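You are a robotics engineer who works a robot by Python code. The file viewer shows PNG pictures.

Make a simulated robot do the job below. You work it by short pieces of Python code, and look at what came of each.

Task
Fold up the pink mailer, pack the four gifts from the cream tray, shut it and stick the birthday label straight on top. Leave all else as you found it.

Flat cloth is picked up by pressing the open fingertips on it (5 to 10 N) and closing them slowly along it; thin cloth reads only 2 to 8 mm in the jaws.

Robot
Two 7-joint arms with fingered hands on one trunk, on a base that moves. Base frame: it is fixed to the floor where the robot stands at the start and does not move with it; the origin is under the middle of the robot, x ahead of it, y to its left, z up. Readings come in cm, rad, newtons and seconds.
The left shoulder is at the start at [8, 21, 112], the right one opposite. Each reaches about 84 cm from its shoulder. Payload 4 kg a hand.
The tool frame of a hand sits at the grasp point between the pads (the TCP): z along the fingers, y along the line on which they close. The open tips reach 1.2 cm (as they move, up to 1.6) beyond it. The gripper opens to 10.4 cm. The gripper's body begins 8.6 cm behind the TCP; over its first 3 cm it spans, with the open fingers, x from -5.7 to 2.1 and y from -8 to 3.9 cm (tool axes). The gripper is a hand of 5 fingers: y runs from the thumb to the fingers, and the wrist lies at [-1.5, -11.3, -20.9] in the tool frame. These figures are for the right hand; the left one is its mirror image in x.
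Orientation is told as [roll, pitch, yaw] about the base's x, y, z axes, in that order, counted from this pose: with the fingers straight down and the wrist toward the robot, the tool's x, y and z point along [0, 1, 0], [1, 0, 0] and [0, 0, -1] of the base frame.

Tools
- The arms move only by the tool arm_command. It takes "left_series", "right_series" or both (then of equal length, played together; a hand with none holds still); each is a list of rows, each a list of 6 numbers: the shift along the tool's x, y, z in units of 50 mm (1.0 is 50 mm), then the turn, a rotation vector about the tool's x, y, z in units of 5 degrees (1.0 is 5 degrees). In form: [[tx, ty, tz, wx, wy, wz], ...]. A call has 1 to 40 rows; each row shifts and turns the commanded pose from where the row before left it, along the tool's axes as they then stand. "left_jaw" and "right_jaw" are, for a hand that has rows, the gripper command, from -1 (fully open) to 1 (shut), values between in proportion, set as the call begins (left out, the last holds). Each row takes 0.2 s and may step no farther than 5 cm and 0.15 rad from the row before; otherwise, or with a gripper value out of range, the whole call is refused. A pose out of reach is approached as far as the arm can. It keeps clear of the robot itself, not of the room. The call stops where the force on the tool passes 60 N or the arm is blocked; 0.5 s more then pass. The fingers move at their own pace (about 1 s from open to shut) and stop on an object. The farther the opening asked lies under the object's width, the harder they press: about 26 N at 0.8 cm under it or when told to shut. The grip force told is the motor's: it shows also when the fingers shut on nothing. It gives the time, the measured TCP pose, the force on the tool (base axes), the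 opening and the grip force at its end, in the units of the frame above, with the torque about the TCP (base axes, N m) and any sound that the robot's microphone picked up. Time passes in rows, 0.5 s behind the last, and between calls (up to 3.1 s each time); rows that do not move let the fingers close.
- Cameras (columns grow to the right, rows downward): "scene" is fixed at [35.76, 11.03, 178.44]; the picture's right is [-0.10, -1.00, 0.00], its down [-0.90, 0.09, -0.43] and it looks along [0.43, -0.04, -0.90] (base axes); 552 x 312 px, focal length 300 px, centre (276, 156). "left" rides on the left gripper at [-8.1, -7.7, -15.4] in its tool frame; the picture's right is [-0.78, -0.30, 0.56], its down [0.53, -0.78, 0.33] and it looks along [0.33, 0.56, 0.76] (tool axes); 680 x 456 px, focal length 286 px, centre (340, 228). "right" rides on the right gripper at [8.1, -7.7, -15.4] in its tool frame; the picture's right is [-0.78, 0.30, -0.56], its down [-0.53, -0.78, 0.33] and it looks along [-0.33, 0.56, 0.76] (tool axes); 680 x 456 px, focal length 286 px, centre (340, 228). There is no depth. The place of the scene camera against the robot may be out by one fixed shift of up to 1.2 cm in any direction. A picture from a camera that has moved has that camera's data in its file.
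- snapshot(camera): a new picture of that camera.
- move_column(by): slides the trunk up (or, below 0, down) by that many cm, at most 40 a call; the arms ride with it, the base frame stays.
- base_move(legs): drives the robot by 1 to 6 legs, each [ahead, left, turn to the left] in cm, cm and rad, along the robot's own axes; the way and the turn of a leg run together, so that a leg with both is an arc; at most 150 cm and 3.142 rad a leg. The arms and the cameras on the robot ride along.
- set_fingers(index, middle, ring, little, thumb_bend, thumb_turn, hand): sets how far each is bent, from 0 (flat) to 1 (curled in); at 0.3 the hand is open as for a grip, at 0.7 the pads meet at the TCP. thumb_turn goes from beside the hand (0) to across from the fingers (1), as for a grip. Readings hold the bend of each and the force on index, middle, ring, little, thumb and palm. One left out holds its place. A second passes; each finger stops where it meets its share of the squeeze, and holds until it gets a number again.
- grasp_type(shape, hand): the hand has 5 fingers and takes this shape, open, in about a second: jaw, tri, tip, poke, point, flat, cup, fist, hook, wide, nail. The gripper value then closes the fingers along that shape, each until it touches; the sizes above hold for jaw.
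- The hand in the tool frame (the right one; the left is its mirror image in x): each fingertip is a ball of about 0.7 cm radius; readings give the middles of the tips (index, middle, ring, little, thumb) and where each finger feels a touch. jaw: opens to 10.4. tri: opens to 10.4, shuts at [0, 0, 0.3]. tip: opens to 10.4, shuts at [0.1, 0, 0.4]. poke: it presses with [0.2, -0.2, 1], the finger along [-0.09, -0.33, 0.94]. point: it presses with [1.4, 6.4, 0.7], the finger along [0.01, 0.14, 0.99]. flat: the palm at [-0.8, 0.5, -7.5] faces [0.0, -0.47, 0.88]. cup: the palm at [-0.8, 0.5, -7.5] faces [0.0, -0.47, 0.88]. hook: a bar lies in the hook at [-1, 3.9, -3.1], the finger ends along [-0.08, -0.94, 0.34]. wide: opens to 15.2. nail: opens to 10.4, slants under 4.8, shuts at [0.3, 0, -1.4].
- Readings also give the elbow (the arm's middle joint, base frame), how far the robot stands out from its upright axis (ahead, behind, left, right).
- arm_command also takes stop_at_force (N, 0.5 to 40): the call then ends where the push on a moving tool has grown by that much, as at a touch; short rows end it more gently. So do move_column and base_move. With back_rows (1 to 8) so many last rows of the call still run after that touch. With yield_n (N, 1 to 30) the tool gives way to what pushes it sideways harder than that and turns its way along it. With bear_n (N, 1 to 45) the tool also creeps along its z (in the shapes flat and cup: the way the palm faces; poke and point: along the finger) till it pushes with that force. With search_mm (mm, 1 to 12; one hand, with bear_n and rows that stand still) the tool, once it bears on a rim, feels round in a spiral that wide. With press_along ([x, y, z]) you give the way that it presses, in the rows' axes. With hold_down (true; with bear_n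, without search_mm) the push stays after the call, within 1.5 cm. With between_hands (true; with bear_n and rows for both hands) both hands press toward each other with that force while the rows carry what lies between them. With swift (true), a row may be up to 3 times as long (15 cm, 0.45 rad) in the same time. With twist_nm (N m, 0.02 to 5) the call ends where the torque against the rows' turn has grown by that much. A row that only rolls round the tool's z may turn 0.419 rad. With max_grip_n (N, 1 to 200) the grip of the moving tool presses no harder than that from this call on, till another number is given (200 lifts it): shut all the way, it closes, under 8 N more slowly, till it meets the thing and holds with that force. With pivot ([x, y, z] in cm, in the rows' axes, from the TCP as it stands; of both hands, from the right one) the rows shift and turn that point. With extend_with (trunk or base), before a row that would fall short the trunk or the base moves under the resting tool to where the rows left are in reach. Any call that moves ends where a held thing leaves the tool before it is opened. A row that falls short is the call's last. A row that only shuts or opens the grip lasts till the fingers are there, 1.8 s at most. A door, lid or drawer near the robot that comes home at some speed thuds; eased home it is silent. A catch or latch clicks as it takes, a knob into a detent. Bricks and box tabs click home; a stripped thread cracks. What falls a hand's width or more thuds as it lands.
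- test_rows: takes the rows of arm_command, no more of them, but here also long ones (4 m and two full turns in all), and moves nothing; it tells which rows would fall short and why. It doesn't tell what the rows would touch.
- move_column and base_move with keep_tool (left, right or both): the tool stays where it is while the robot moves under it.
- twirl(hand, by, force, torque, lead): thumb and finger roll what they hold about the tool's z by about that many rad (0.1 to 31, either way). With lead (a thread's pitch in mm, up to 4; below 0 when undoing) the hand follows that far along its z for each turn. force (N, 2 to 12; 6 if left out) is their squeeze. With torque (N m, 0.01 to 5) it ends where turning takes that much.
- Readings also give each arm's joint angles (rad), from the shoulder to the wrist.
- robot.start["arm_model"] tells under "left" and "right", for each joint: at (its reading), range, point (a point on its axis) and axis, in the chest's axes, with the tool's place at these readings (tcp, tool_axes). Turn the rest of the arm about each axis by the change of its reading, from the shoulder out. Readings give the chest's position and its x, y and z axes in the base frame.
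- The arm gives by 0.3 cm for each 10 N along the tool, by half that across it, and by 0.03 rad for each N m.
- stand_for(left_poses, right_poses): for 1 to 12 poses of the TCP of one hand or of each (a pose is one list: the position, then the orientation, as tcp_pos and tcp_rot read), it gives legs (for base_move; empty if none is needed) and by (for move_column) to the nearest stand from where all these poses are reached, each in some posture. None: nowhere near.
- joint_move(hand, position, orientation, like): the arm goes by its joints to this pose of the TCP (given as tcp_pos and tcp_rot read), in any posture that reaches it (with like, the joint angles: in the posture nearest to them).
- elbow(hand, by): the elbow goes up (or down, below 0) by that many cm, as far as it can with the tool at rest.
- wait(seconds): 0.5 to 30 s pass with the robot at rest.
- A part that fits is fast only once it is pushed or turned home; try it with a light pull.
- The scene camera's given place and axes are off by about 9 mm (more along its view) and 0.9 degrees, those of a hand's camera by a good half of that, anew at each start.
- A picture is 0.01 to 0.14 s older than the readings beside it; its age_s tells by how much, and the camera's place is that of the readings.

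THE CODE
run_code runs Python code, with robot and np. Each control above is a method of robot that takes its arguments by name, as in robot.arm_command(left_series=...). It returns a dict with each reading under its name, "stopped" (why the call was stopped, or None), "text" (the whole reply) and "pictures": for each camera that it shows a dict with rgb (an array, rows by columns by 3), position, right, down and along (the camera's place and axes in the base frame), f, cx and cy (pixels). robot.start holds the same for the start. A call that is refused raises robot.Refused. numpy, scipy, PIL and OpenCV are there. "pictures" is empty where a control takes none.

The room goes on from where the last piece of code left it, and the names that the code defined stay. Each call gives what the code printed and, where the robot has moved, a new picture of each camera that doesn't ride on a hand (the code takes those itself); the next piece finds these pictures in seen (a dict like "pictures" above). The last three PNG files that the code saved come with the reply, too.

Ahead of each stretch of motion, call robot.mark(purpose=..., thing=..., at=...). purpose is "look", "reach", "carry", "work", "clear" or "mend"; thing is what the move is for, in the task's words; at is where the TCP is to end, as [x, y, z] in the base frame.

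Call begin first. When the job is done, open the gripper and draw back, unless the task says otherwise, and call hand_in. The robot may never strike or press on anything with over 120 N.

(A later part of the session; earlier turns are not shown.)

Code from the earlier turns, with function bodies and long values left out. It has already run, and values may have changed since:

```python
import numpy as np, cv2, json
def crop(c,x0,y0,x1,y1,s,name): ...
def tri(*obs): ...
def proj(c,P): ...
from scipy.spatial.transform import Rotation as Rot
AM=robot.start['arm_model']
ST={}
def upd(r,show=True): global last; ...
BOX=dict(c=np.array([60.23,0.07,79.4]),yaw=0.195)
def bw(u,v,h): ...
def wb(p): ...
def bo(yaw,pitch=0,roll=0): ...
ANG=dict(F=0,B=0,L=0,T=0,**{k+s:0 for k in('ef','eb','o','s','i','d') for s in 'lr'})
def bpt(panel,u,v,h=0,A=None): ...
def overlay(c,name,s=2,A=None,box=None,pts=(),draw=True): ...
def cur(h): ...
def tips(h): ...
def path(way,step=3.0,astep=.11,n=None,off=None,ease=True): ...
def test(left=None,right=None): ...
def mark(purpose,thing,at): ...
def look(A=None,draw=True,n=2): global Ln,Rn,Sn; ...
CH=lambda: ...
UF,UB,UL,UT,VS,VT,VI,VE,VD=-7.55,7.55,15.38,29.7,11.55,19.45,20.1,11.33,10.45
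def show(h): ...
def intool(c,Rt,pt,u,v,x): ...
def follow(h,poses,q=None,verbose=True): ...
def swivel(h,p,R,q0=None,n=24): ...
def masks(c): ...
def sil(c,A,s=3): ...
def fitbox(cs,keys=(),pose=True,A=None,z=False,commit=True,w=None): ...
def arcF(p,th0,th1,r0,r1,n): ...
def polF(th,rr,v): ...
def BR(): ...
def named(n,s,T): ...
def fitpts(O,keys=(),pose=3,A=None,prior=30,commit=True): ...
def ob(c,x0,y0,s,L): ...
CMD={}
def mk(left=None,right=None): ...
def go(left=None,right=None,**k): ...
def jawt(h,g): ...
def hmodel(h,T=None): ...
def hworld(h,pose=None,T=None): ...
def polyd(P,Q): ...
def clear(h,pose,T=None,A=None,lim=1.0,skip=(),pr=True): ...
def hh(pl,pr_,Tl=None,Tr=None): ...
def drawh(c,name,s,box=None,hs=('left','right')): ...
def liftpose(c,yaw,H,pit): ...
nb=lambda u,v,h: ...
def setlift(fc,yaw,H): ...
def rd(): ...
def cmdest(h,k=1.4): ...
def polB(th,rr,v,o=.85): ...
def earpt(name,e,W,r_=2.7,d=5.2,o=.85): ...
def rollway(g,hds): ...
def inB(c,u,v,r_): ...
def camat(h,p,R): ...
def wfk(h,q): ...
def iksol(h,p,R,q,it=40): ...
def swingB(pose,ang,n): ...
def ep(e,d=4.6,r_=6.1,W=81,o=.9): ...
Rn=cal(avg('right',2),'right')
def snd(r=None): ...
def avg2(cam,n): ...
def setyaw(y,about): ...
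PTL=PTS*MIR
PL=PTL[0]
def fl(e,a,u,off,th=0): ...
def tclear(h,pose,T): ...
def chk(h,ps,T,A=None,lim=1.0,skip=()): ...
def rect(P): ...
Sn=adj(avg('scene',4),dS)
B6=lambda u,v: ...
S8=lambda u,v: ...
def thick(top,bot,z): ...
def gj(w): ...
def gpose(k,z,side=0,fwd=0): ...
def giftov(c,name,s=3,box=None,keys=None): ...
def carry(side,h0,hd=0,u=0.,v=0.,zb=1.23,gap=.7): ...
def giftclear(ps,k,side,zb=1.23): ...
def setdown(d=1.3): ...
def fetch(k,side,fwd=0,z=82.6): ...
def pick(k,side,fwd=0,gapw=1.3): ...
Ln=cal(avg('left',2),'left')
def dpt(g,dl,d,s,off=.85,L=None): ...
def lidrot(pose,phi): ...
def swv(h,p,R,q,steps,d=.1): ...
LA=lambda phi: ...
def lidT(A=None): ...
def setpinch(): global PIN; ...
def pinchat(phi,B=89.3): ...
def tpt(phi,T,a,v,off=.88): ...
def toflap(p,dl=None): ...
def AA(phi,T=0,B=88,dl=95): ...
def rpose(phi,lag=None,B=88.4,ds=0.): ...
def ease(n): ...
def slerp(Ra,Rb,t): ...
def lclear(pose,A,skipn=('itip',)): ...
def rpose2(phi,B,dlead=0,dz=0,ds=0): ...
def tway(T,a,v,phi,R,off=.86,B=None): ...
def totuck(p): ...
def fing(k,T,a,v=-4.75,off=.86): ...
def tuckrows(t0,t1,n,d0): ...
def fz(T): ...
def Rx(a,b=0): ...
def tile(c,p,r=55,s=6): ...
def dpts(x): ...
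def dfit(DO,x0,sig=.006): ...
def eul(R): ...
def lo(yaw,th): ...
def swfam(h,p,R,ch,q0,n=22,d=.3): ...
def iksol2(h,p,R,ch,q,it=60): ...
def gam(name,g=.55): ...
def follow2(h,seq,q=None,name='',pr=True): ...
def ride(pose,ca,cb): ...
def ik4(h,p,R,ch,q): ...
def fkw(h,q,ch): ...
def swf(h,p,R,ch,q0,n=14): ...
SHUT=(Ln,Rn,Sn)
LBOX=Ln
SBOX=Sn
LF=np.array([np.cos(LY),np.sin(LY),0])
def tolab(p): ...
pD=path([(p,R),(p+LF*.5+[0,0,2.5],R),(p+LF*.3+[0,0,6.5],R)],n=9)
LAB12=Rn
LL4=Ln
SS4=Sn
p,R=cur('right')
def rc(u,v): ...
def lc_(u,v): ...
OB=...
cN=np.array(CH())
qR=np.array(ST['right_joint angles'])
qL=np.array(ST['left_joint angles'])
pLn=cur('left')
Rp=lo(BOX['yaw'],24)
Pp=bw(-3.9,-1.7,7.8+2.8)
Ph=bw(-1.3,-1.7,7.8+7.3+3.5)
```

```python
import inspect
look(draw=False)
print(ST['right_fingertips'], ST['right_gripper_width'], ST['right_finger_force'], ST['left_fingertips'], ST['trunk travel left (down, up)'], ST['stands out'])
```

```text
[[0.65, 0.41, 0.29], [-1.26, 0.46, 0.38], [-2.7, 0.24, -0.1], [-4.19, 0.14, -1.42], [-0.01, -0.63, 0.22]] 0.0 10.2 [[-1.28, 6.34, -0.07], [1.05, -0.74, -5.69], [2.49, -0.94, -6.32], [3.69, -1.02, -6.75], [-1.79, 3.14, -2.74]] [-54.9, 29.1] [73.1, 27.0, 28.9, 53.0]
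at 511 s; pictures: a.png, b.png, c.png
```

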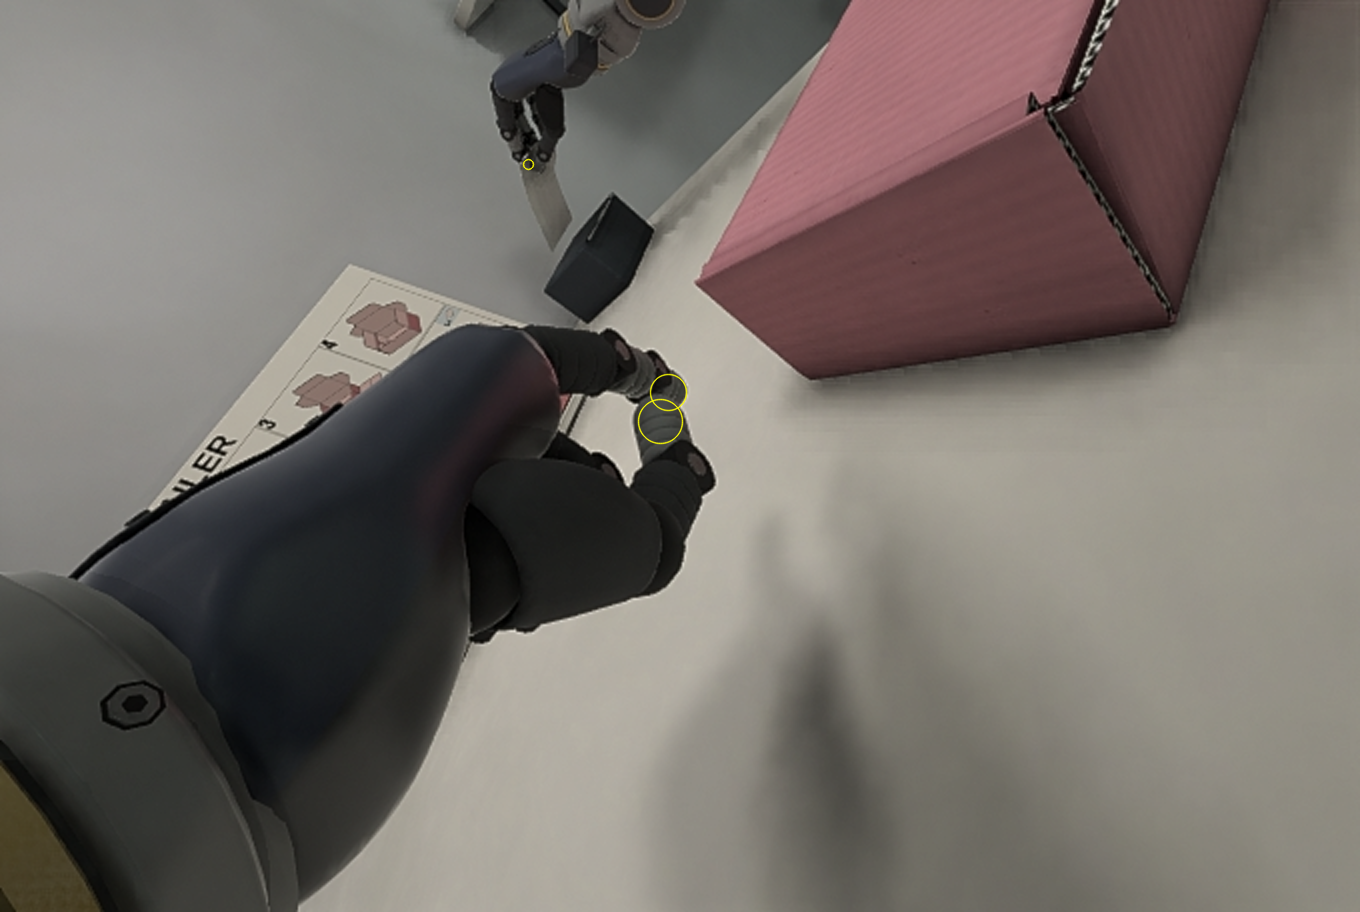

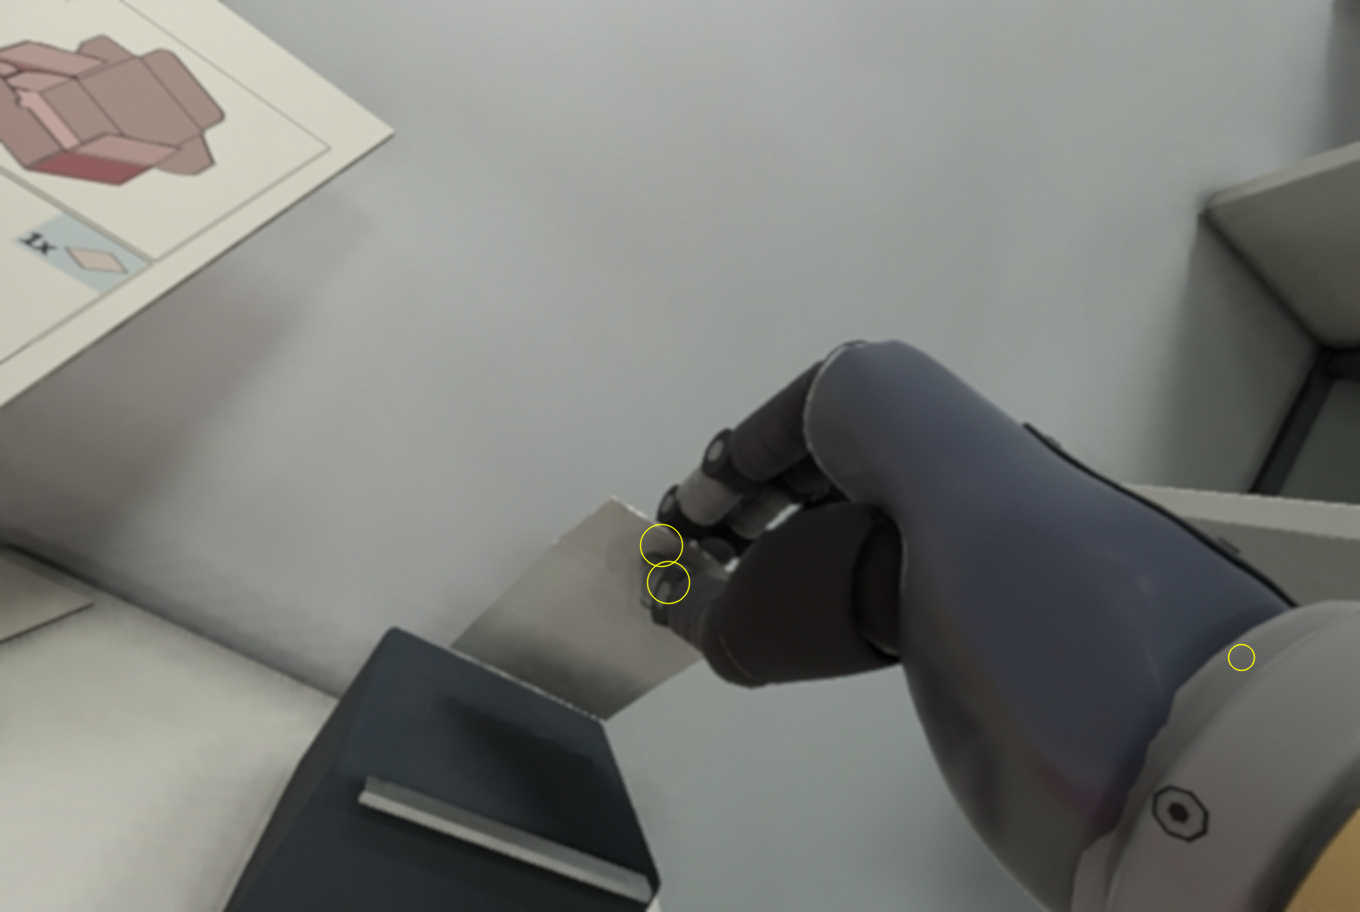

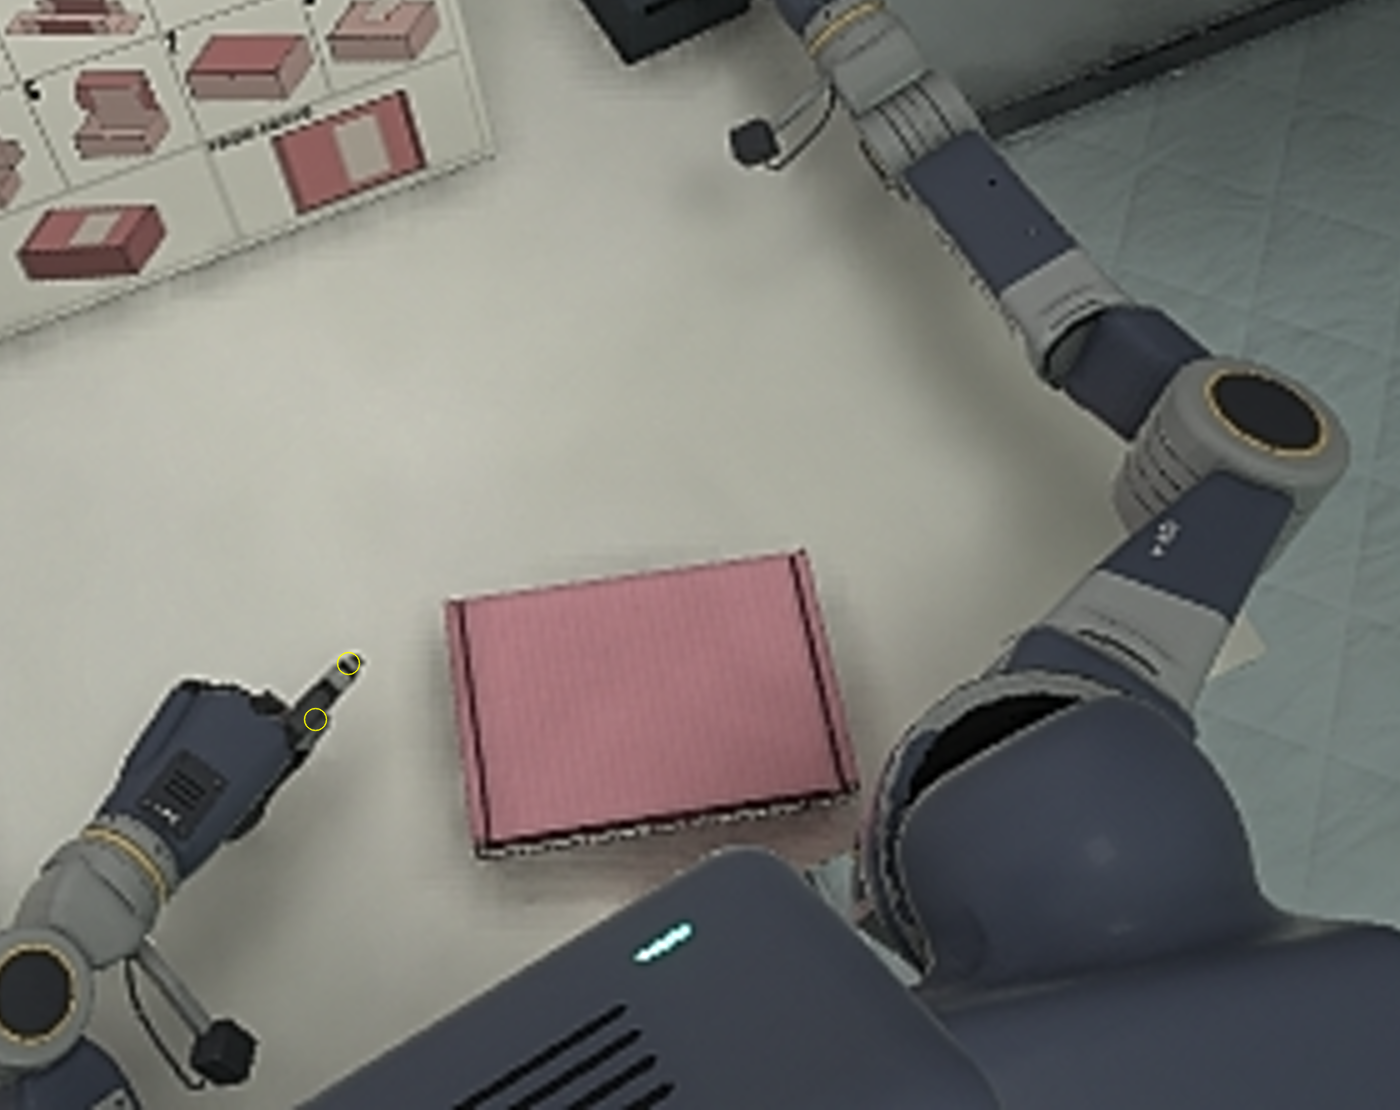

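```python
c0=CH(); print(np.round(c0,2), 'Ph',wb(Ph).round(2),'Pp',wb(Pp).round(2),eul(Rp), 'PL',PL, 'qR',np.round(qR,2),'qL',np.round(qL,2))
print('ranges R',np.round(AM['right']['range'],2).tolist())
def newch(back,up): 
    hd=c0[3]; return (c0[0]-back*np.cos(hd),c0[1]-back*np.sin(hd),c0[2]+up,hd)
rg=np.array(AM['right']['range']); rgl=np.array(AM['left']['range'])
mg=lambda q,r:(np.minimum(q-r[:,0],r[:,1]-q).min().round(2),int(np.minimum(q-r[:,0],r[:,1]-q).argmin())+1)
for back,up in[(25,8),(24,10),(22,12)]:
    ch=newch(back,up); print('---',back,up,np.round(ch,2))
    for nm,p,R in[('hover',Ph,Rp),('lay',Pp,Rp),('back',bw(-12,-1.7,11),Rp),('hold',bw(-6,-10.5,8.7),lo(BOX['yaw'],60))]:
        q=ik4('right',p,R,ch,[0.1,-0.45,-0.45,1.5,0.63,1.0,-0.7]); (pp,RR_),P=fkw('right',q,ch)
        print(nm,q.round(2),mg(q,rg),'el',P[3].round(0),'wr',P[5].round(0))
    l0=ride(cur('left'),c0,ch); print('left after ride',l0[0].round(1),wb(l0[0]+l0[1]@PL).round(1))
    RL=bo(-70,-15,0)
    seq=[(p,R,ch) for p,R in path([(l0[0]+l0[1]@PL,l0[1]),(bw(3,8,14),slerp(l0[1],RL,.7)),(bw(4.8,-1.9,11),RL),(bw(4.8,-1.9,8.5),RL),(bw(-5.3,-1.9,8.3),RL),(bw(-5.3,-4.6,8.3),RL),(bw(4.8,-4.6,8.5),RL)],off=PL)]
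    follow2('left',seq,name='left')
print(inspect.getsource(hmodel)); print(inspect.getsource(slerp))
```

```text
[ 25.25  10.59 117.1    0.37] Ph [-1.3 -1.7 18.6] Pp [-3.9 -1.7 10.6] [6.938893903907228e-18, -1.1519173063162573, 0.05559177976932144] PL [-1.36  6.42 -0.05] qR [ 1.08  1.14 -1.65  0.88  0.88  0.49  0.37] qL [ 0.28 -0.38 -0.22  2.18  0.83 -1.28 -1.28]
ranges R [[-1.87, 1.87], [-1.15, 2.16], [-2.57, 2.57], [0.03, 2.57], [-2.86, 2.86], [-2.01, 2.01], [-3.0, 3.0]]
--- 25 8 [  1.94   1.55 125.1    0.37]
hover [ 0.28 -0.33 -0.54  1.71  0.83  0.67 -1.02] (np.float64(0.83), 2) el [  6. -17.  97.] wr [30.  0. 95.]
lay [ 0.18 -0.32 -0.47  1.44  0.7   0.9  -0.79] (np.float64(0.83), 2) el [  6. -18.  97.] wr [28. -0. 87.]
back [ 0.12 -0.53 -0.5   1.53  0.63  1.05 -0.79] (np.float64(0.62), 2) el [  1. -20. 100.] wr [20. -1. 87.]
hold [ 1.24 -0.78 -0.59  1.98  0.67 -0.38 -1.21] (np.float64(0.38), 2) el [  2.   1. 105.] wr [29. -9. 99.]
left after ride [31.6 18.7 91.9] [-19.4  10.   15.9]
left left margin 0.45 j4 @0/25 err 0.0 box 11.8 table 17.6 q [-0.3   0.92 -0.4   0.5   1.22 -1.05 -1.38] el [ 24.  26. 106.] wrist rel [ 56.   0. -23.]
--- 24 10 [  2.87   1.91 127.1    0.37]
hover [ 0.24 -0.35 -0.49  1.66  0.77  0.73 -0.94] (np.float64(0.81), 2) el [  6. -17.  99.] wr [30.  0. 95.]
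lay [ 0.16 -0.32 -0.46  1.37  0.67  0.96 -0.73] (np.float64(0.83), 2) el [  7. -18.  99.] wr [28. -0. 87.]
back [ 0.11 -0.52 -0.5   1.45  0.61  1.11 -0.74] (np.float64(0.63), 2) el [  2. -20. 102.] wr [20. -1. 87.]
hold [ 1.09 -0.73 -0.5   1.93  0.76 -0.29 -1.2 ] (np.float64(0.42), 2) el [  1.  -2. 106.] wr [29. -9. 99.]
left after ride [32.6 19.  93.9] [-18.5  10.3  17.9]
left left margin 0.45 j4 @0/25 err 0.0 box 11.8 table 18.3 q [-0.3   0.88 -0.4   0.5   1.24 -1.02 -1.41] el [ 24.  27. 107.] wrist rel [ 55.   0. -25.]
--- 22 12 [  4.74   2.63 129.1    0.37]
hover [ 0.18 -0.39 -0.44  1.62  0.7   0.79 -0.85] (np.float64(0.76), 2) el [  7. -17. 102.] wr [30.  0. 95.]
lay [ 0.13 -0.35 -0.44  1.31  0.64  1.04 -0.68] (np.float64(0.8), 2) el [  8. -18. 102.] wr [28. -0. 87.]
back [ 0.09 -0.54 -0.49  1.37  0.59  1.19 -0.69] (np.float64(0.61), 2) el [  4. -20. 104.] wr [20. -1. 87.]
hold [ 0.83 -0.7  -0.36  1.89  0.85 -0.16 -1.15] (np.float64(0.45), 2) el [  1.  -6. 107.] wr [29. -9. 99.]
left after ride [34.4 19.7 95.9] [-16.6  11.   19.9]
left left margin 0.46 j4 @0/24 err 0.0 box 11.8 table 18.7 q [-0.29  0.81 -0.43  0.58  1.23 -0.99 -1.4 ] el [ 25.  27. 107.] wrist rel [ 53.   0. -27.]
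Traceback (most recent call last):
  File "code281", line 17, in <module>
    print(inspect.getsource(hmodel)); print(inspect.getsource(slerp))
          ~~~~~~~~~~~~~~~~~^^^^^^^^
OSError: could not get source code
at 511 s; pictures: none, as the robot has not moved
```

```python
ch=newch(23,9)
l0=ride(cur('left'),c0,ch); r0=ride(cur('right'),c0,ch)
TR=tips_=np.array(ST['right_fingertips'])
print('r0',r0[0].round(1),wb(r0[0]).round(1))
for yaw,pit in[(-70,-15),(-60,-15),(-50,-15),(-50,-30),(-60,-30),(-40,-30),(-60,-40),(-70,-35)]:
    RL=bo(yaw,pit,0)
    seq=[(p,R,ch) for p,R in path([(l0[0]+l0[1]@PL,l0[1]),(bw(3,8,14),slerp(l0[1],RL,.7)),(bw(4.8,-1.9,11),RL),(bw(4.8,-4.6,8.5),RL)],off=PL)]
    q=follow2('left',seq,name=str((yaw,pit)))
    for uu in(4.6,2):
        pl=(bw(uu,-1.9,8.6)-RL@PL,RL)
        print('     u',uu,'hh shut',hh(pl,(Pp,Rp),PTL,TR),'hh open',hh(pl,(Pp,Rp),PTL,jawt('right',.4)),'lid',lclear(pl,ANG))
# joint path of the right arm
q0=np.array(ST['right_joint angles']); q1=ik4('right',Ph,Rp,ch,[0.2,-0.35,-0.5,1.65,0.75,0.75,-0.9]); print(q1.round(2))
for t in np.linspace(0,1,11):
    (p,R),P=fkw('right',q0+(q1-q0)*t,ch); print(round(t,1),wb(p).round(1),np.round(eul(R),2),'el',P[3].round(0),'hh',hh(l0,(p,R),PTL,TR))
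```

```text
r0 [ 87.  -14.4 104.2] [ 30.8 -20.7  26. ]
(-70, -15) left margin 0.45 j4 @0/16 err 0.0 box 12.0 table 19.2 q [-0.29  0.83 -0.4   0.63  1.18 -1.05 -1.33] el [ 24.  27. 105.] wrist rel [ 54.   0. -24.]
     u 4.6 hh shut (np.float64(5.5), 'ttip', 'itip') hh open (np.float64(5.2), 'ttip', 'itip') lid (1.7, 'L', 'thumb')
     u 2 hh shut (np.float64(3.3), 'ttip', 'itip') hh open (np.float64(2.8), 'if', 'itip') lid (1.7, 'L', 'thumb')
(-60, -15) left margin 0.45 j4 @0/16 err 0.0 box 11.6 table 19.0 q [-0.24  0.69 -0.45  0.88  1.04 -0.94 -1.05] el [ 21.  28. 102.] wrist rel [ 50.   0. -24.]
     u 4.6 hh shut (np.float64(4.8), 'thumb', 'itip') hh open (np.float64(4.5), 'thumb', 'itip') lid (1.7, 'L', 'thumb')
     u 2 hh shut (np.float64(2.6), 'ttip', 'itip') hh open (np.float64(2.3), 'if', 'itip') lid (1.7, 'L', 'thumb')
(-50, -15) left margin 0.44 j4 @0/16 err 0.0 box 11.2 table 18.3 q [-0.23  0.58 -0.49  1.06  0.83 -0.83 -0.75] el [ 18.  28. 100.] wrist rel [ 46.  -0. -24.]
     u 4.6 hh shut (np.float64(3.8), 'thumb', 'itip') hh open (np.float64(3.6), 'thumb', 'itip') lid (1.7, 'L', 'thumb')
     u 2 hh shut (np.float64(1.9), 'ttip', 'itip') hh open (np.float64(1.9), 'if', 'itip') lid (1.7, 'L', 'thumb')
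(-50, -30) left margin 0.45 j4 @0/16 err 0.0 box 6.0 table 12.8 q [-0.21  0.47 -0.44  0.97  1.3  -0.64 -1.28] el [15. 27. 99.] wrist rel [ 45.   3. -30.]
     u 4.6 hh shut (np.float64(4.2), 'thumb', 'itip') hh open (np.float64(3.7), 'if', 'itip') lid (-0.2, 'L', 'thumb')
     u 2 hh shut (np.float64(2.2), 'ttip', 'itip') hh open (np.float64(1.7), 'if', 'itip') lid (-0.1, 'L', 'thumb')
(-60, -30) left margin 0.45 j4 @0/16 err 0.0 box 7.1 table 12.8 q [-0.24  0.61 -0.36  0.76  1.44 -0.85 -1.51] el [ 19.  27. 101.] wrist rel [ 49.   4. -30.]
     u 4.6 hh shut (np.float64(5.0), 'ttip', 'itip') hh open (np.float64(4.6), 'if', 'itip') lid (-0.2, 'L', 'thumb')
     u 2 hh shut (np.float64(2.9), 'ttip', 'itip') hh open (np.float64(2.4), 'if', 'itip') lid (-0.1, 'L', 'thumb')
(-40, -30) left margin 0.44 j4 @0/16 err 0.0 box 6.1 table 12.8 q [-0.2   0.38 -0.53  1.12  1.02 -0.43 -0.92] el [13. 27. 98.] wrist rel [ 40.   1. -30.]
     u 4.6 hh shut (np.float64(3.1), 'thumb', 'itip') hh open (np.float64(2.8), 'if', 'itip') lid (-0.1, 'L', 'thumb')
     u 2 hh shut (np.float64(1.6), 'ttip', 'itip') hh open (np.float64(1.0), 'if', 'itip') lid (-0.1, 'L', 'thumb')
(-60, -40) left margin 0.46 j4 @0/16 err 0.0 box 4.8 table 8.2 q [-0.28  0.62 -0.27  0.58  1.75 -0.89 -1.88] el [ 19.  27. 101.] wrist rel [ 49.   5. -35.]
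     u 4.6 hh shut (np.float64(5.2), 'ttip', 'itip') hh open (np.float64(4.6), 'if', 'itip') lid (-1.5, 'L', 'thumb')
     u 2 hh shut (np.float64(3.0), 'if', 'itip') hh open (np.float64(2.5), 'if', 'itip') lid (-1.6, 'L', 'thumb')
(-70, -35) left margin 0.27 j4 @15/16 err 0.0 box 7.0 table 10.5 q [-0.3   0.83 -0.25  0.3   1.64 -1.07 -1.91] el [ 24.  27. 105.] wrist rel [ 54.   4. -32.]
     u 4.6 hh shut (np.float64(5.8), 'ttip', 'itip') hh open (np.float64(5.3), 'if', 'itip') lid (-0.9, 'L', 'thumb')
     u 2 hh shut (np.float64(3.5), 'if', 'itip') hh open (np.float64(2.9), 'if', 'itip') lid (-0.9, 'L', 'thumb')
[ 0.23 -0.39 -0.48  1.71  0.77  0.71 -0.95]
0.0 [ 30.5 -21.   26.1] [-0.01 -1.06  0.42] el [ 38. -34. 114.] hh (np.float64(39.2), 'itip', 'cam')
0.1 [ 28.3 -11.5  25.3] [ 0.13 -1.14  0.39] el [ 38. -31. 110.] hh (np.float64(32.0), 'itip', 'cam')
0.2 [25.2 -3.9 25.4] [ 0.3  -1.21  0.28] el [ 36. -28. 106.] hh (np.float64(25.5), 'itip', 'cam')
0.3 [21.8  1.7 26. ] [ 0.52 -1.26  0.08] el [ 34. -24. 103.] hh (np.float64(20.0), 'itip', 'cam')
0.4 [18.4  5.3 26.5] [ 0.75 -1.28 -0.16] el [ 31. -21. 100.] hh (np.float64(15.4), 'itip', 'cam')
0.5 [15.1  7.1 26.5] [ 0.91 -1.27 -0.35] el [ 28. -19.  98.] hh (np.float64(11.7), 'itip', 'cam')
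0.6 [11.9  7.5 25.9] [ 0.94 -1.25 -0.46] el [ 24. -17.  97.] hh (np.float64(8.4), 'if', 'cam')
0.7 [ 8.8  6.6 24.6] [ 0.85 -1.23 -0.46] el [ 19. -16.  96.] hh (np.float64(5.4), 'if', 'cam')
0.8 [ 5.6  4.7 22.7] [ 0.65 -1.22 -0.36] el [ 15. -16.  96.] hh (np.float64(2.4), 'if', 'cam')
0.9 [ 2.2  1.9 20.6] [ 0.35 -1.19 -0.18] el [ 10. -16.  97.] hh (np.float64(-0.1), 'if', 'cam')
1.0 [-1.3 -1.7 18.6] [-0.   -1.15  0.06] el [  6. -17.  99.] hh (np.float64(1.4), 'itip', 'cam')
at 511 s; pictures: none, as the robot has not moved
```

```python
lp=cur('left')
seq=[(lp[0],lp[1],newch(0,u)) for u in np.linspace(0,9,6)]+[(lp[0],lp[1],newch(b,9)) for b in np.linspace(0,23,14)]
ql=follow2('left',seq,name='keep')
print('tip',wb(lp[0]+lp[1]@PL).round(1))
RL=bo(-55,-12,0)
seq=[(p,R,ch) for p,R in path([(lp[0]+lp[1]@PL,lp[1]),(bw(4.5,14,13),slerp(lp[1],RL,.6)),(bw(4.6,4,13),RL),(bw(4.6,-1.9,11),RL),(bw(4.6,-1.9,8.5),RL),(bw(-5.3,-1.9,8.3),RL),(bw(-5.3,-4.6,8.3),RL),(bw(4.8,-4.6,8.5),RL)],off=PL)]
follow2('left',seq,q=ql,name='work')
for t in np.linspace(0,1,11):
    (p,R),P=fkw('right',q0+(q1-q0)*t,ch); Rs_=slerp(r0[1],Rp,t)
    print(round(t,1),wb(p).round(1),'dev',round(Rot.from_matrix(R.T@Rs_).magnitude(),2),'x tilt',round(np.degrees(np.arcsin(R[2,0])),0),'hh',hh(lp,(p,R),PTL,TR))
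seq=[(p,R,ch) for p,R in path([r0,(Ph,Rp)])]
follow2('right',seq,name='rows')
```

```text
keep left margin 0.39 j4 @0/20 err 0.0 box 20.5 table 12.1 q [ 0.2   0.39 -0.3   1.17  1.05 -0.98 -1.39] el [11. 30. 98.] wrist rel [ 47.  21. -27.]
tip [ 4.4 17.8  7.9]
work left margin 0.81 j6 @3/21 err 0.0 box 12.3 table 16.9 q [-0.24  0.66 -0.49  0.97  0.89 -0.92 -0.84] el [ 20.  28. 101.] wrist rel [ 48.  -1. -23.]
0.0 [ 30.5 -21.   26.1] dev 0.01 x tilt -0.0 hh (np.float64(38.9), 'if', 'cam')
0.1 [ 28.3 -11.5  25.3] dev 0.15 x tilt 3.0 hh (np.float64(30.9), 'if', 'cam')
0.2 [25.2 -3.9 25.4] dev 0.28 x tilt 6.0 hh (np.float64(24.3), 'if', 'cam')
0.3 [21.8  1.7 26. ] dev 0.37 x tilt 9.0 hh (np.float64(19.3), 'if', 'cam')
0.4 [18.4  5.3 26.5] dev 0.43 x tilt 11.0 hh (np.float64(16.1), 'if', 'cam')
0.5 [15.1  7.1 26.5] dev 0.45 x tilt 13.0 hh (np.float64(14.5), 'if', 'cam')
0.6 [11.9  7.5 25.9] dev 0.43 x tilt 15.0 hh (np.float64(13.9), 'palm', 'cam')
0.7 [ 8.8  6.6 24.6] dev 0.38 x tilt 14.0 hh (np.float64(12.2), 'cam', 'cam')
0.8 [ 5.6  4.7 22.7] dev 0.28 x tilt 12.0 hh (np.float64(11.3), 'cam', 'cam')
0.9 [ 2.2  1.9 20.6] dev 0.16 x tilt 7.0 hh (np.float64(11.8), 'cam', 'cam')
1.0 [-1.3 -1.7 18.6] dev 0.0 x tilt 0.0 hh (np.float64(13.9), 'cam', 'cam')
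rows right margin -0.66 j1 @12/17 err 0.0 box 8.3 table 15.1 q [ 2.5   0.32 -3.06  1.71  1.18  0.96 -1.18] el [ 12. -24.  98.] wrist rel [ 24. -12. -31.]
at 511 s; pictures: none, as the robot has not moved
```

```python
mark('carry','birthday label',Ph)
r=upd(robot.move_column(by=9,keep_tool='left')); CMD.clear(); show('left'); show('right'); print(CH())
if not r['stopped']:
    r=upd(robot.base_move(legs=[[-23,0,0]],keep_tool='left')); CMD.clear(); show('left'); show('right'); print(CH(),ST['robot x, y, heading'])
    print(ST['left_joint angles'],ST['right_joint angles'])
    test(right=path([cur('right'),(Ph,Rp)]))
look(draw=False)
```

```text
t 513.3 stopped: None
left pos [54.87, 27.79, 83.96] rot [0.175, -0.381, -0.758] F [-0.8, -0.1, 0.1] T [0.01, -0.02, 0.03] w 0.01 ff [0.1, 0.0, 0.0, 0.0, 0.0, 0.1]
   q [0.286, -0.431, -0.183, 1.899, 0.949, -1.101, -1.588] elbow [13.43, 24.41, 99.88] chest [25.3, 10.54, 126.36]
right pos [108.23, -6.21, 103.94] rot [0.0, -1.051, 0.416] F [0.0, 0.0, -0.5] T [0.01, -0.01, 0.01] w 0.0 ff [4.7, 2.1, 0.0, 0.0, 7.3, 0.0]
   q [1.084, 1.143, -1.663, 0.873, 0.902, 0.499, 0.363] elbow [59.58, -25.31, 113.91] chest [25.3, 10.54, 126.36]
   touch [[0.63, -0.05, 0.26], [-1.07, -0.15, 0.22], None, None, [0.03, -0.07, 0.29]]
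(25.3, 10.54, 126.36, 0.37)
t 518.5 stopped: None
left pos [55.38, 28.03, 83.99] rot [0.175, -0.383, -0.758] F [-0.3, 0.1, -1.2] T [0.0, 0.04, -0.03] w 0.01 ff [0.0, 0.0, 0.1, 0.1, 0.0, 0.0]
   q [0.182, 0.375, -0.272, 1.19, 1.04, -0.99, -1.398] elbow [11.45, 30.07, 97.87] chest [4.41, 2.45, 126.28]
right pos [87.6, -14.08, 104.22] rot [-0.001, -1.051, 0.417] F [-0.7, 0.0, 0.2] T [-0.02, 0.0, -0.02] w 0.0 ff [4.4, 2.3, 0.1, 0.0, 7.3, 0.0]
   q [1.087, 1.143, -1.662, 0.878, 0.902, 0.497, 0.363] elbow [38.49, -33.65, 114.22] chest [4.41, 2.45, 126.28]
   touch [[0.57, -0.11, 0.27], [-1.07, -0.06, 0.28], None, None, [0.02, -0.13, 0.34]]
(4.41, 2.45, 126.28, 0.373) [4.59, 2.28, 0.373]
[0.182, 0.375, -0.272, 1.19, 1.04, -0.99, -1.398] [1.087, 1.143, -1.662, 0.878, 0.902, 0.497, 0.363]
every row is in reach
right fingertips at the last pose, as now bent (base frame): [[54.2, 3.5, 96.9], [54.4, 1.8, 96.9], [54.0, 0.2, 97.0], [52.9, -1.4, 97.3], [53.7, 2.9, 95.9]]
at 518 s; pictures: scene, a.png, b.png, c.png
```

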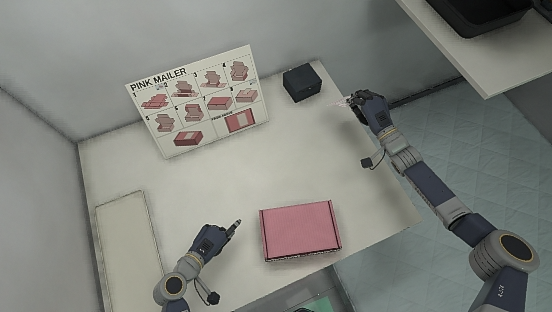

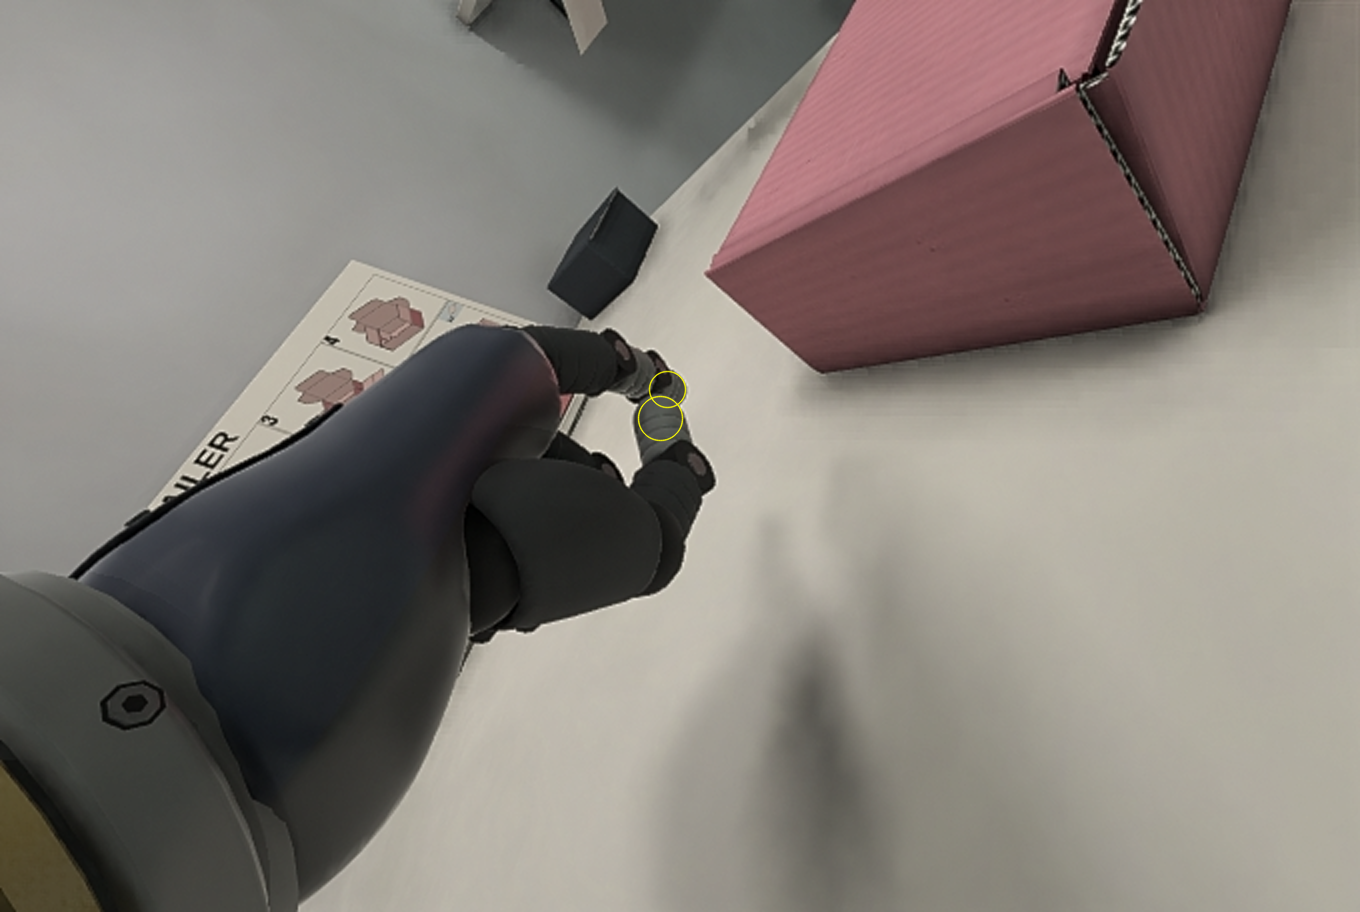

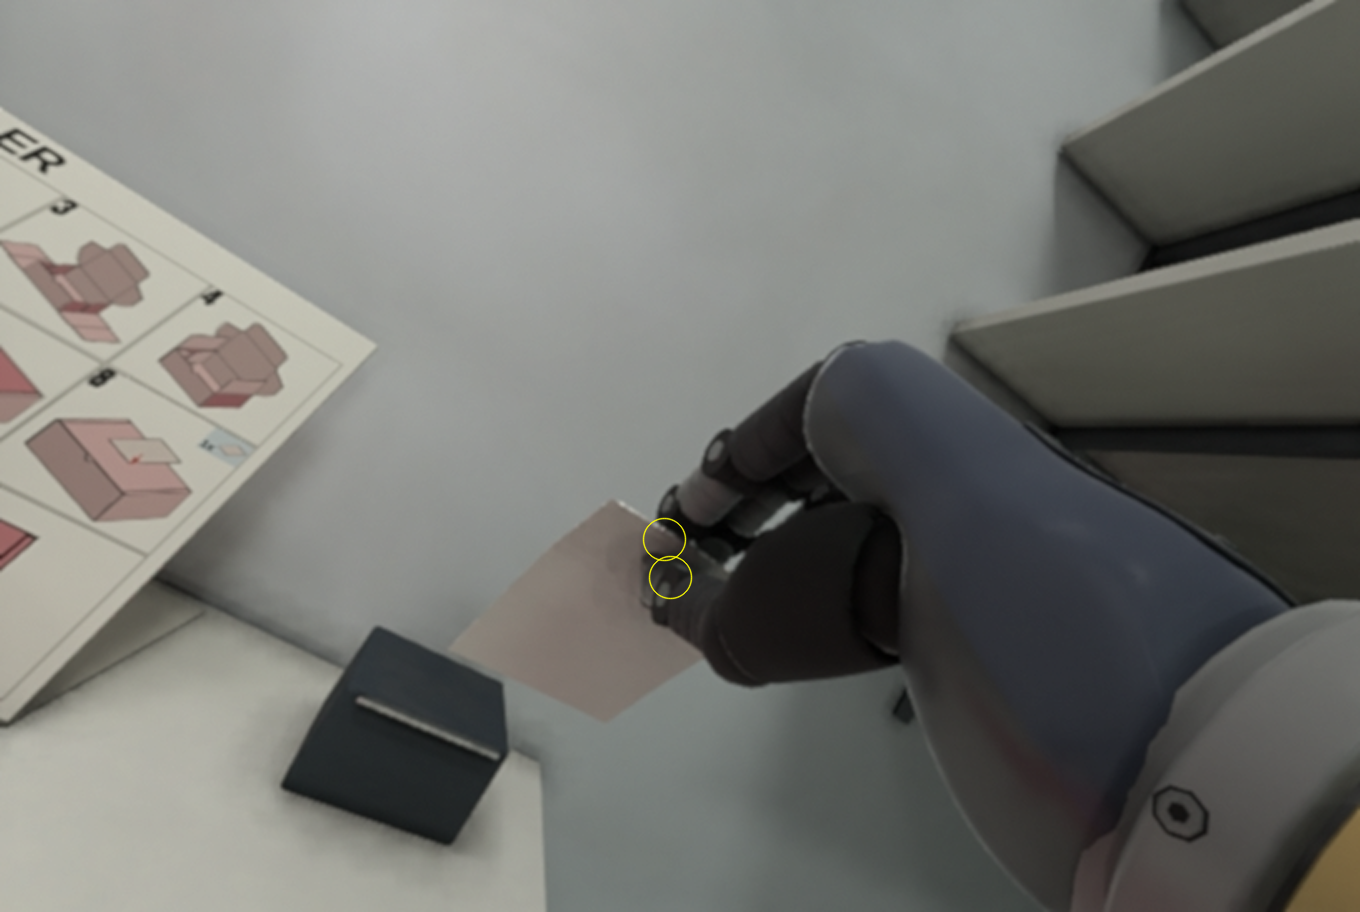

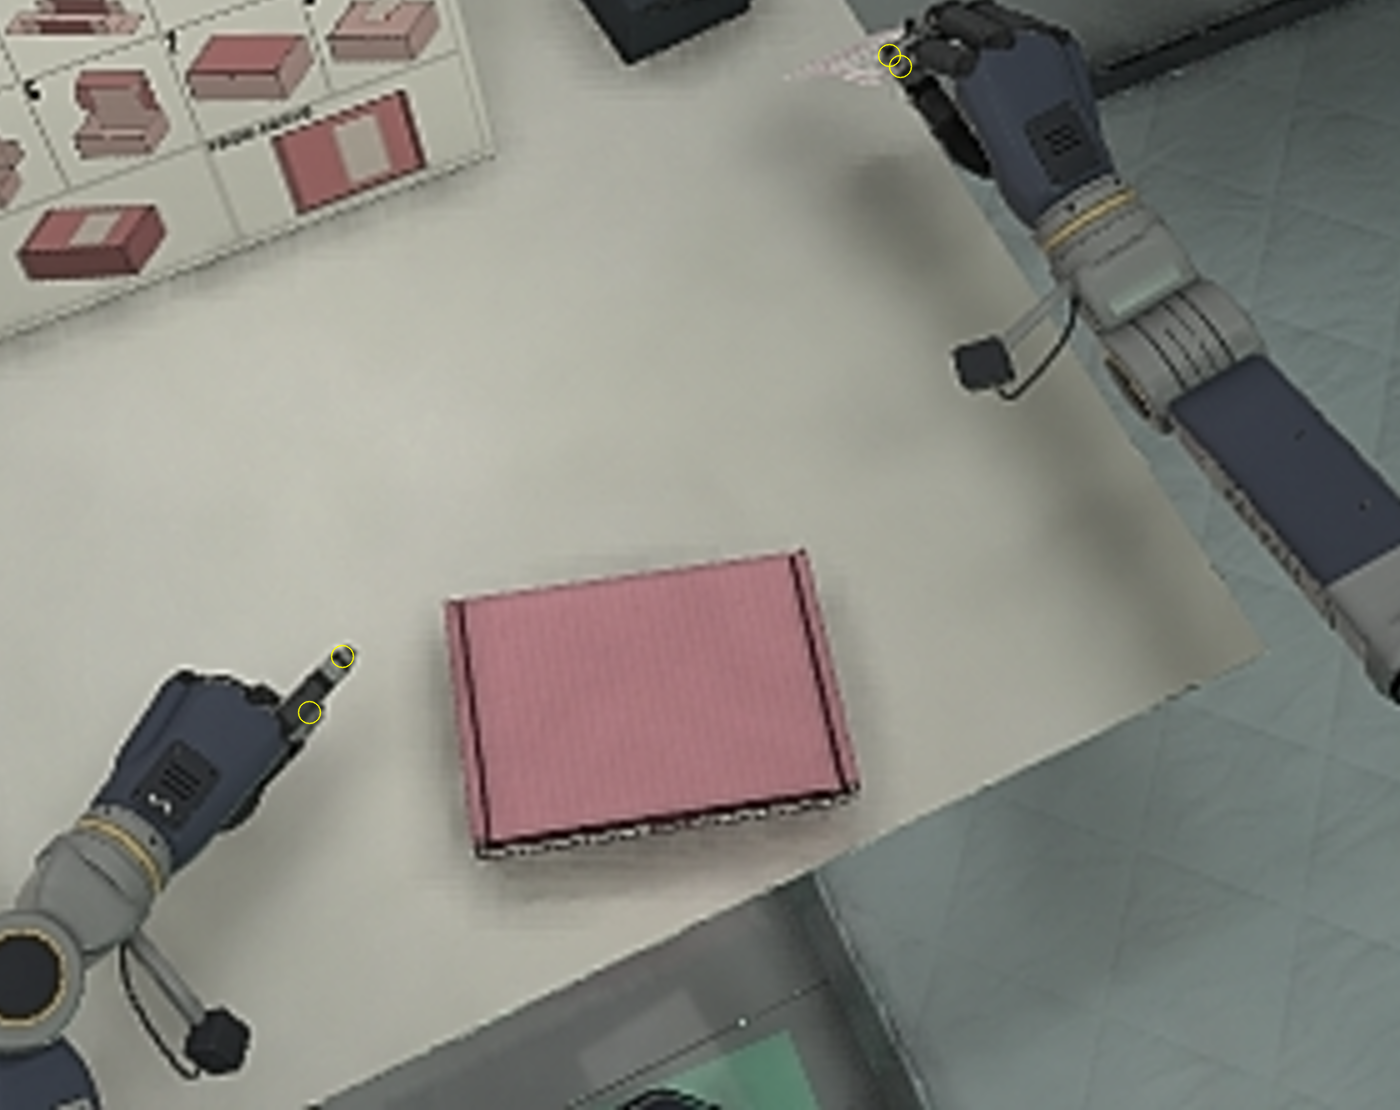

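```python
r0=cur('right'); lp=cur('left')
full=path([r0,(bw(8,-7,21.5),slerp(r0[1],Rp,.75)),(Ph,Rp)])+path([(Ph,Rp),(Pp,Rp)])+path([(Pp,Rp),(bw(-9,-1.7,10.8),Rp)])+path([(bw(-9,-1.7,10.8),Rp),(bw(-8,-7,15),lo(BOX['yaw'],45)),(bw(-4,-11,10),lo(BOX['yaw'],60))])
print(len(full)); test(right=full[:40])
RL=bo(-55,-12,0); Lw=(bw(4.6,9,12.5)-RL@PL,RL)
lw=path([(lp[0]+lp[1]@PL,lp[1]),(bw(4.6,15.5,11.8),slerp(lp[1],RL,.6)),(bw(4.6,9,12.5),RL)],off=PL)
test(left=lw); chk('left',lw,PTL,ANG,lim=2.5)
print('hh',hh(Lw,(Ph,Rp),PTL,TR),hh(Lw,(Pp,Rp),PTL,TR))
def camat(h,pose,ref):
    p0,R0=cur(h); Q=pose[1]@R0.T; c=dict(ref); c['position']=pose[0]+Q@(np.array(ref['position'])-p0)
    for k in('right','down','along'): c[k]=Q@np.array(ref[k])
    return c
cw=camat('left',Lw,Ln); print(wb(cw['position']).round(1)); print(proj(cw,[bw(5.7,1.8,8),bw(5.7,-5.7,8),bw(-6,1.8,8),bw(-6,-5.7,8),Ph]).round(0))
cw=camat('right',(Ph,Rp),Rn); print(wb(cw['position']).round(1)); print(proj(cw,[bw(7,11.7,8),bw(7,-11.7,8),bw(-7.4,11.7,7.7),bw(-7.4,-11.7,7.7),Ph]).round(0))
overlay(Sn,'c.png',10,A=ANG,box=(245,185,355,275),pts=np.r_[tips('left')[[0]]],draw=True)
crop(Sn,245,185,355,275,10,'b.png')
```

```text
35
every row is in reach
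right fingertips at the last pose, as now bent (base frame): [[52.1, -6.0, 88.0], [52.4, -7.6, 88.0], [52.0, -9.3, 88.3], [51.3, -10.8, 89.2], [51.2, -6.6, 87.5]]
every row is in reach
left fingertips at the last pose, as now bent (base frame): [[59.0, 14.0, 90.6], [55.9, 21.8, 94.8], [56.8, 23.0, 95.3], [57.7, 23.8, 95.7], [56.3, 16.6, 92.6]]
left clear {}
hh (np.float64(11.1), 'if', 'itip') (np.float64(11.6), 'itip', 'itip')
[-10.3  19.4  24.6]
[[378. 160.]
 [396. 105.]
 [516. 126.]
 [523.  56.]
 [395. -15.]]
[-18.4   6.3  17.7]
[[  66.  301.]
 [ 333.  411.]
 [-267.  473.]
 [ 437.  592.]
 [ 341.  279.]]
at 518 s; pictures: scene, c.png, b.png
```

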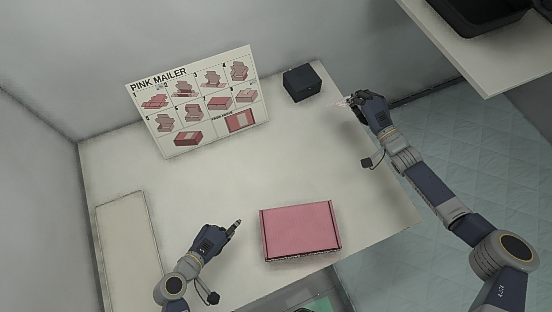

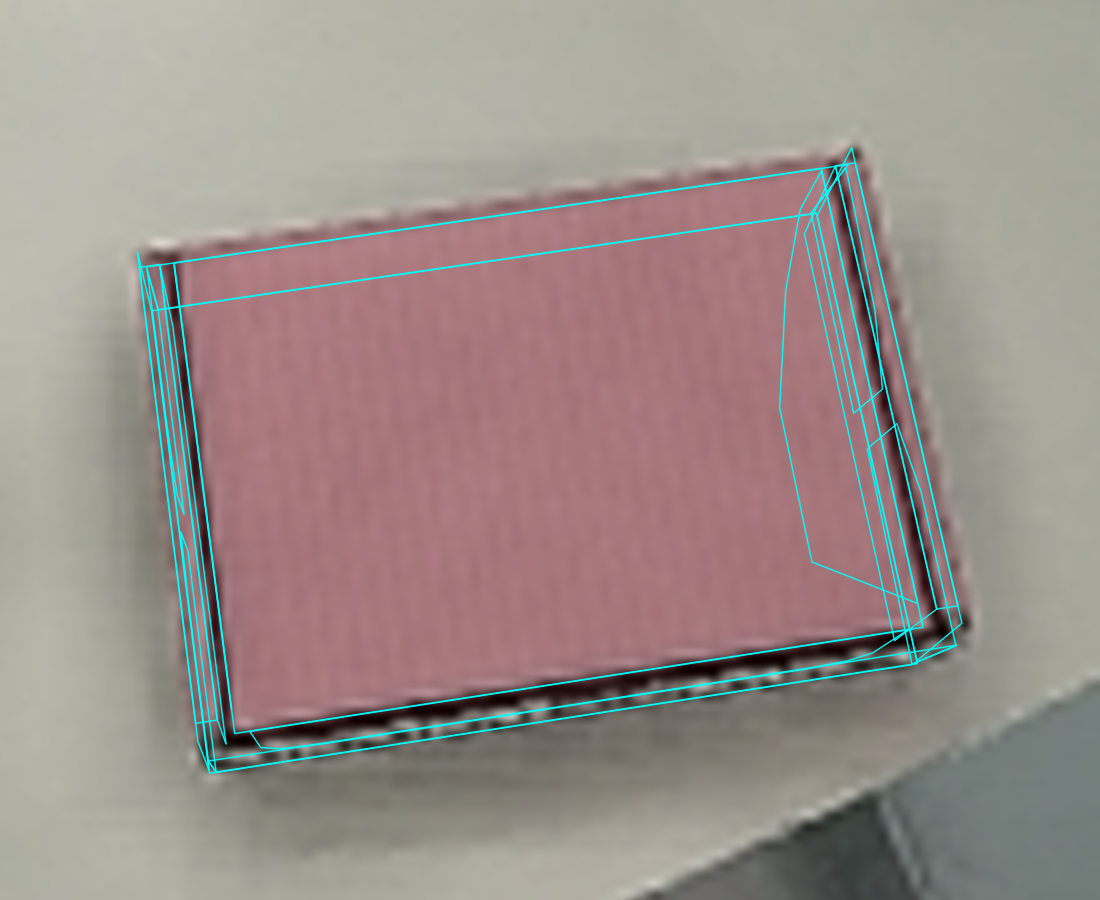

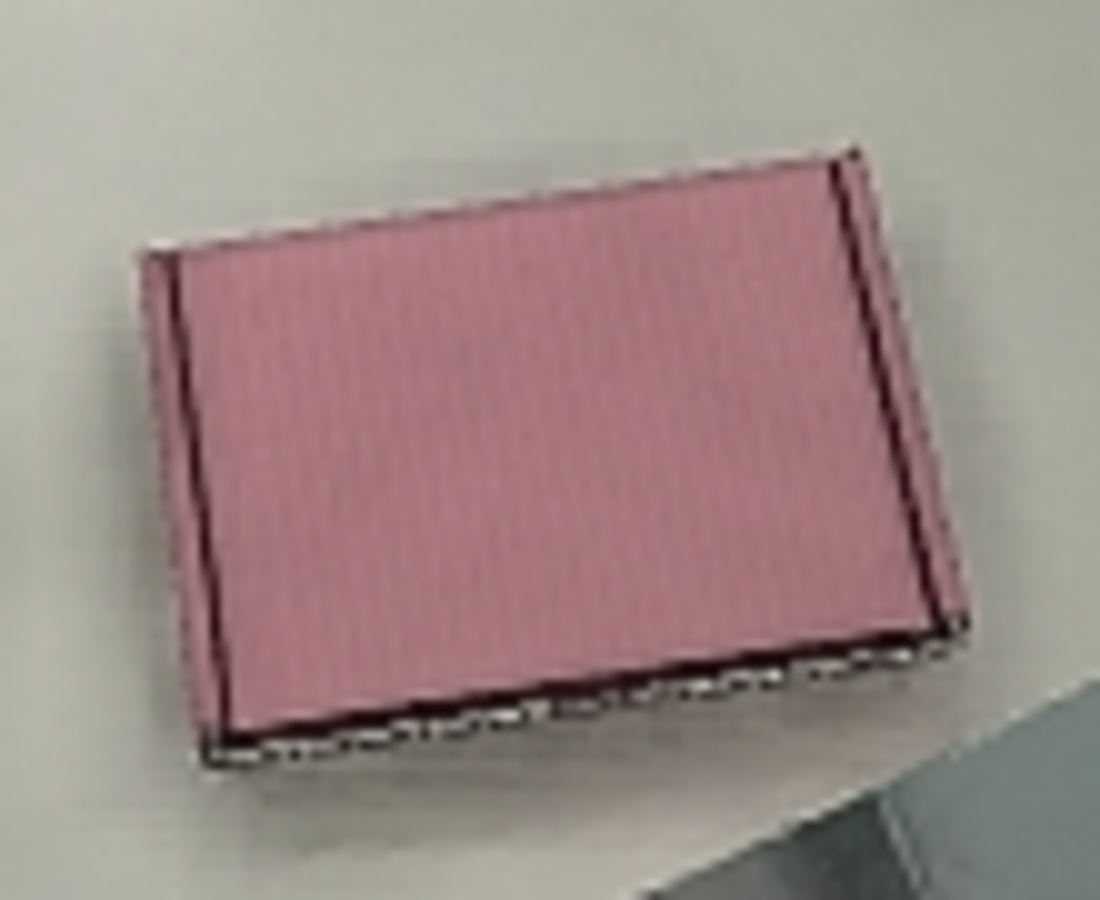

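```python
mark('carry','birthday label',Ph)
rp=path([r0,(bw(8,-7,21.5),slerp(r0[1],Rp,.75)),(Ph,Rp)],step=2.6)
lw=path([(lp[0]+lp[1]@PL,lp[1]),(bw(4.6,15.5,11.8),slerp(lp[1],RL,.6)),(bw(4.6,9,12.5),RL)],off=PL,n=len(rp))
print(len(rp),min(hh(a,b,PTL,TR)[0] for a,b in zip(lw,rp)))
r=go(left=lw,right=rp)
look(draw=False)
```

```text
19 11.1
t 523.1 stopped: None
left pos [56.23, 19.57, 89.3] rot [0.003, -0.209, -0.907] F [-0.5, 0.1, 0.7] T [0.03, 0.02, 0.02] w 0.01 ff [0.1, 0.0, 0.0, 0.0, 0.0, 0.0]
   q [0.016, 0.618, -0.37, 1.148, 0.925, -1.236, -1.025] elbow [18.6, 31.61, 100.94] chest [4.72, 2.44, 126.33]
   box [ 2.03 14.88 11.07] miss [-0.09 -0.04 -0.05] 0.004
right pos [53.81, 2.76, 96.88] rot [-0.005, -1.15, 0.063] F [0.0, -0.3, -0.7] T [-0.01, 0.0, 0.02] w 0.0 ff [4.5, 2.4, 0.0, 0.0, 7.6, 0.1]
   q [1.515, 0.504, -2.538, 1.726, 1.571, 1.398, -1.26] elbow [25.22, -29.01, 101.07] chest [4.72, 2.44, 126.33]
   touch [[0.58, -0.13, 0.31], [-1.12, -0.08, 0.33], None, None, [0.04, -0.26, 0.31]]
   box [-1.32 -1.77 18.65] miss [-0.02 -0.07  0.05] 0.004
at 523 s; pictures: scene, a.png, b.png, c.png
```

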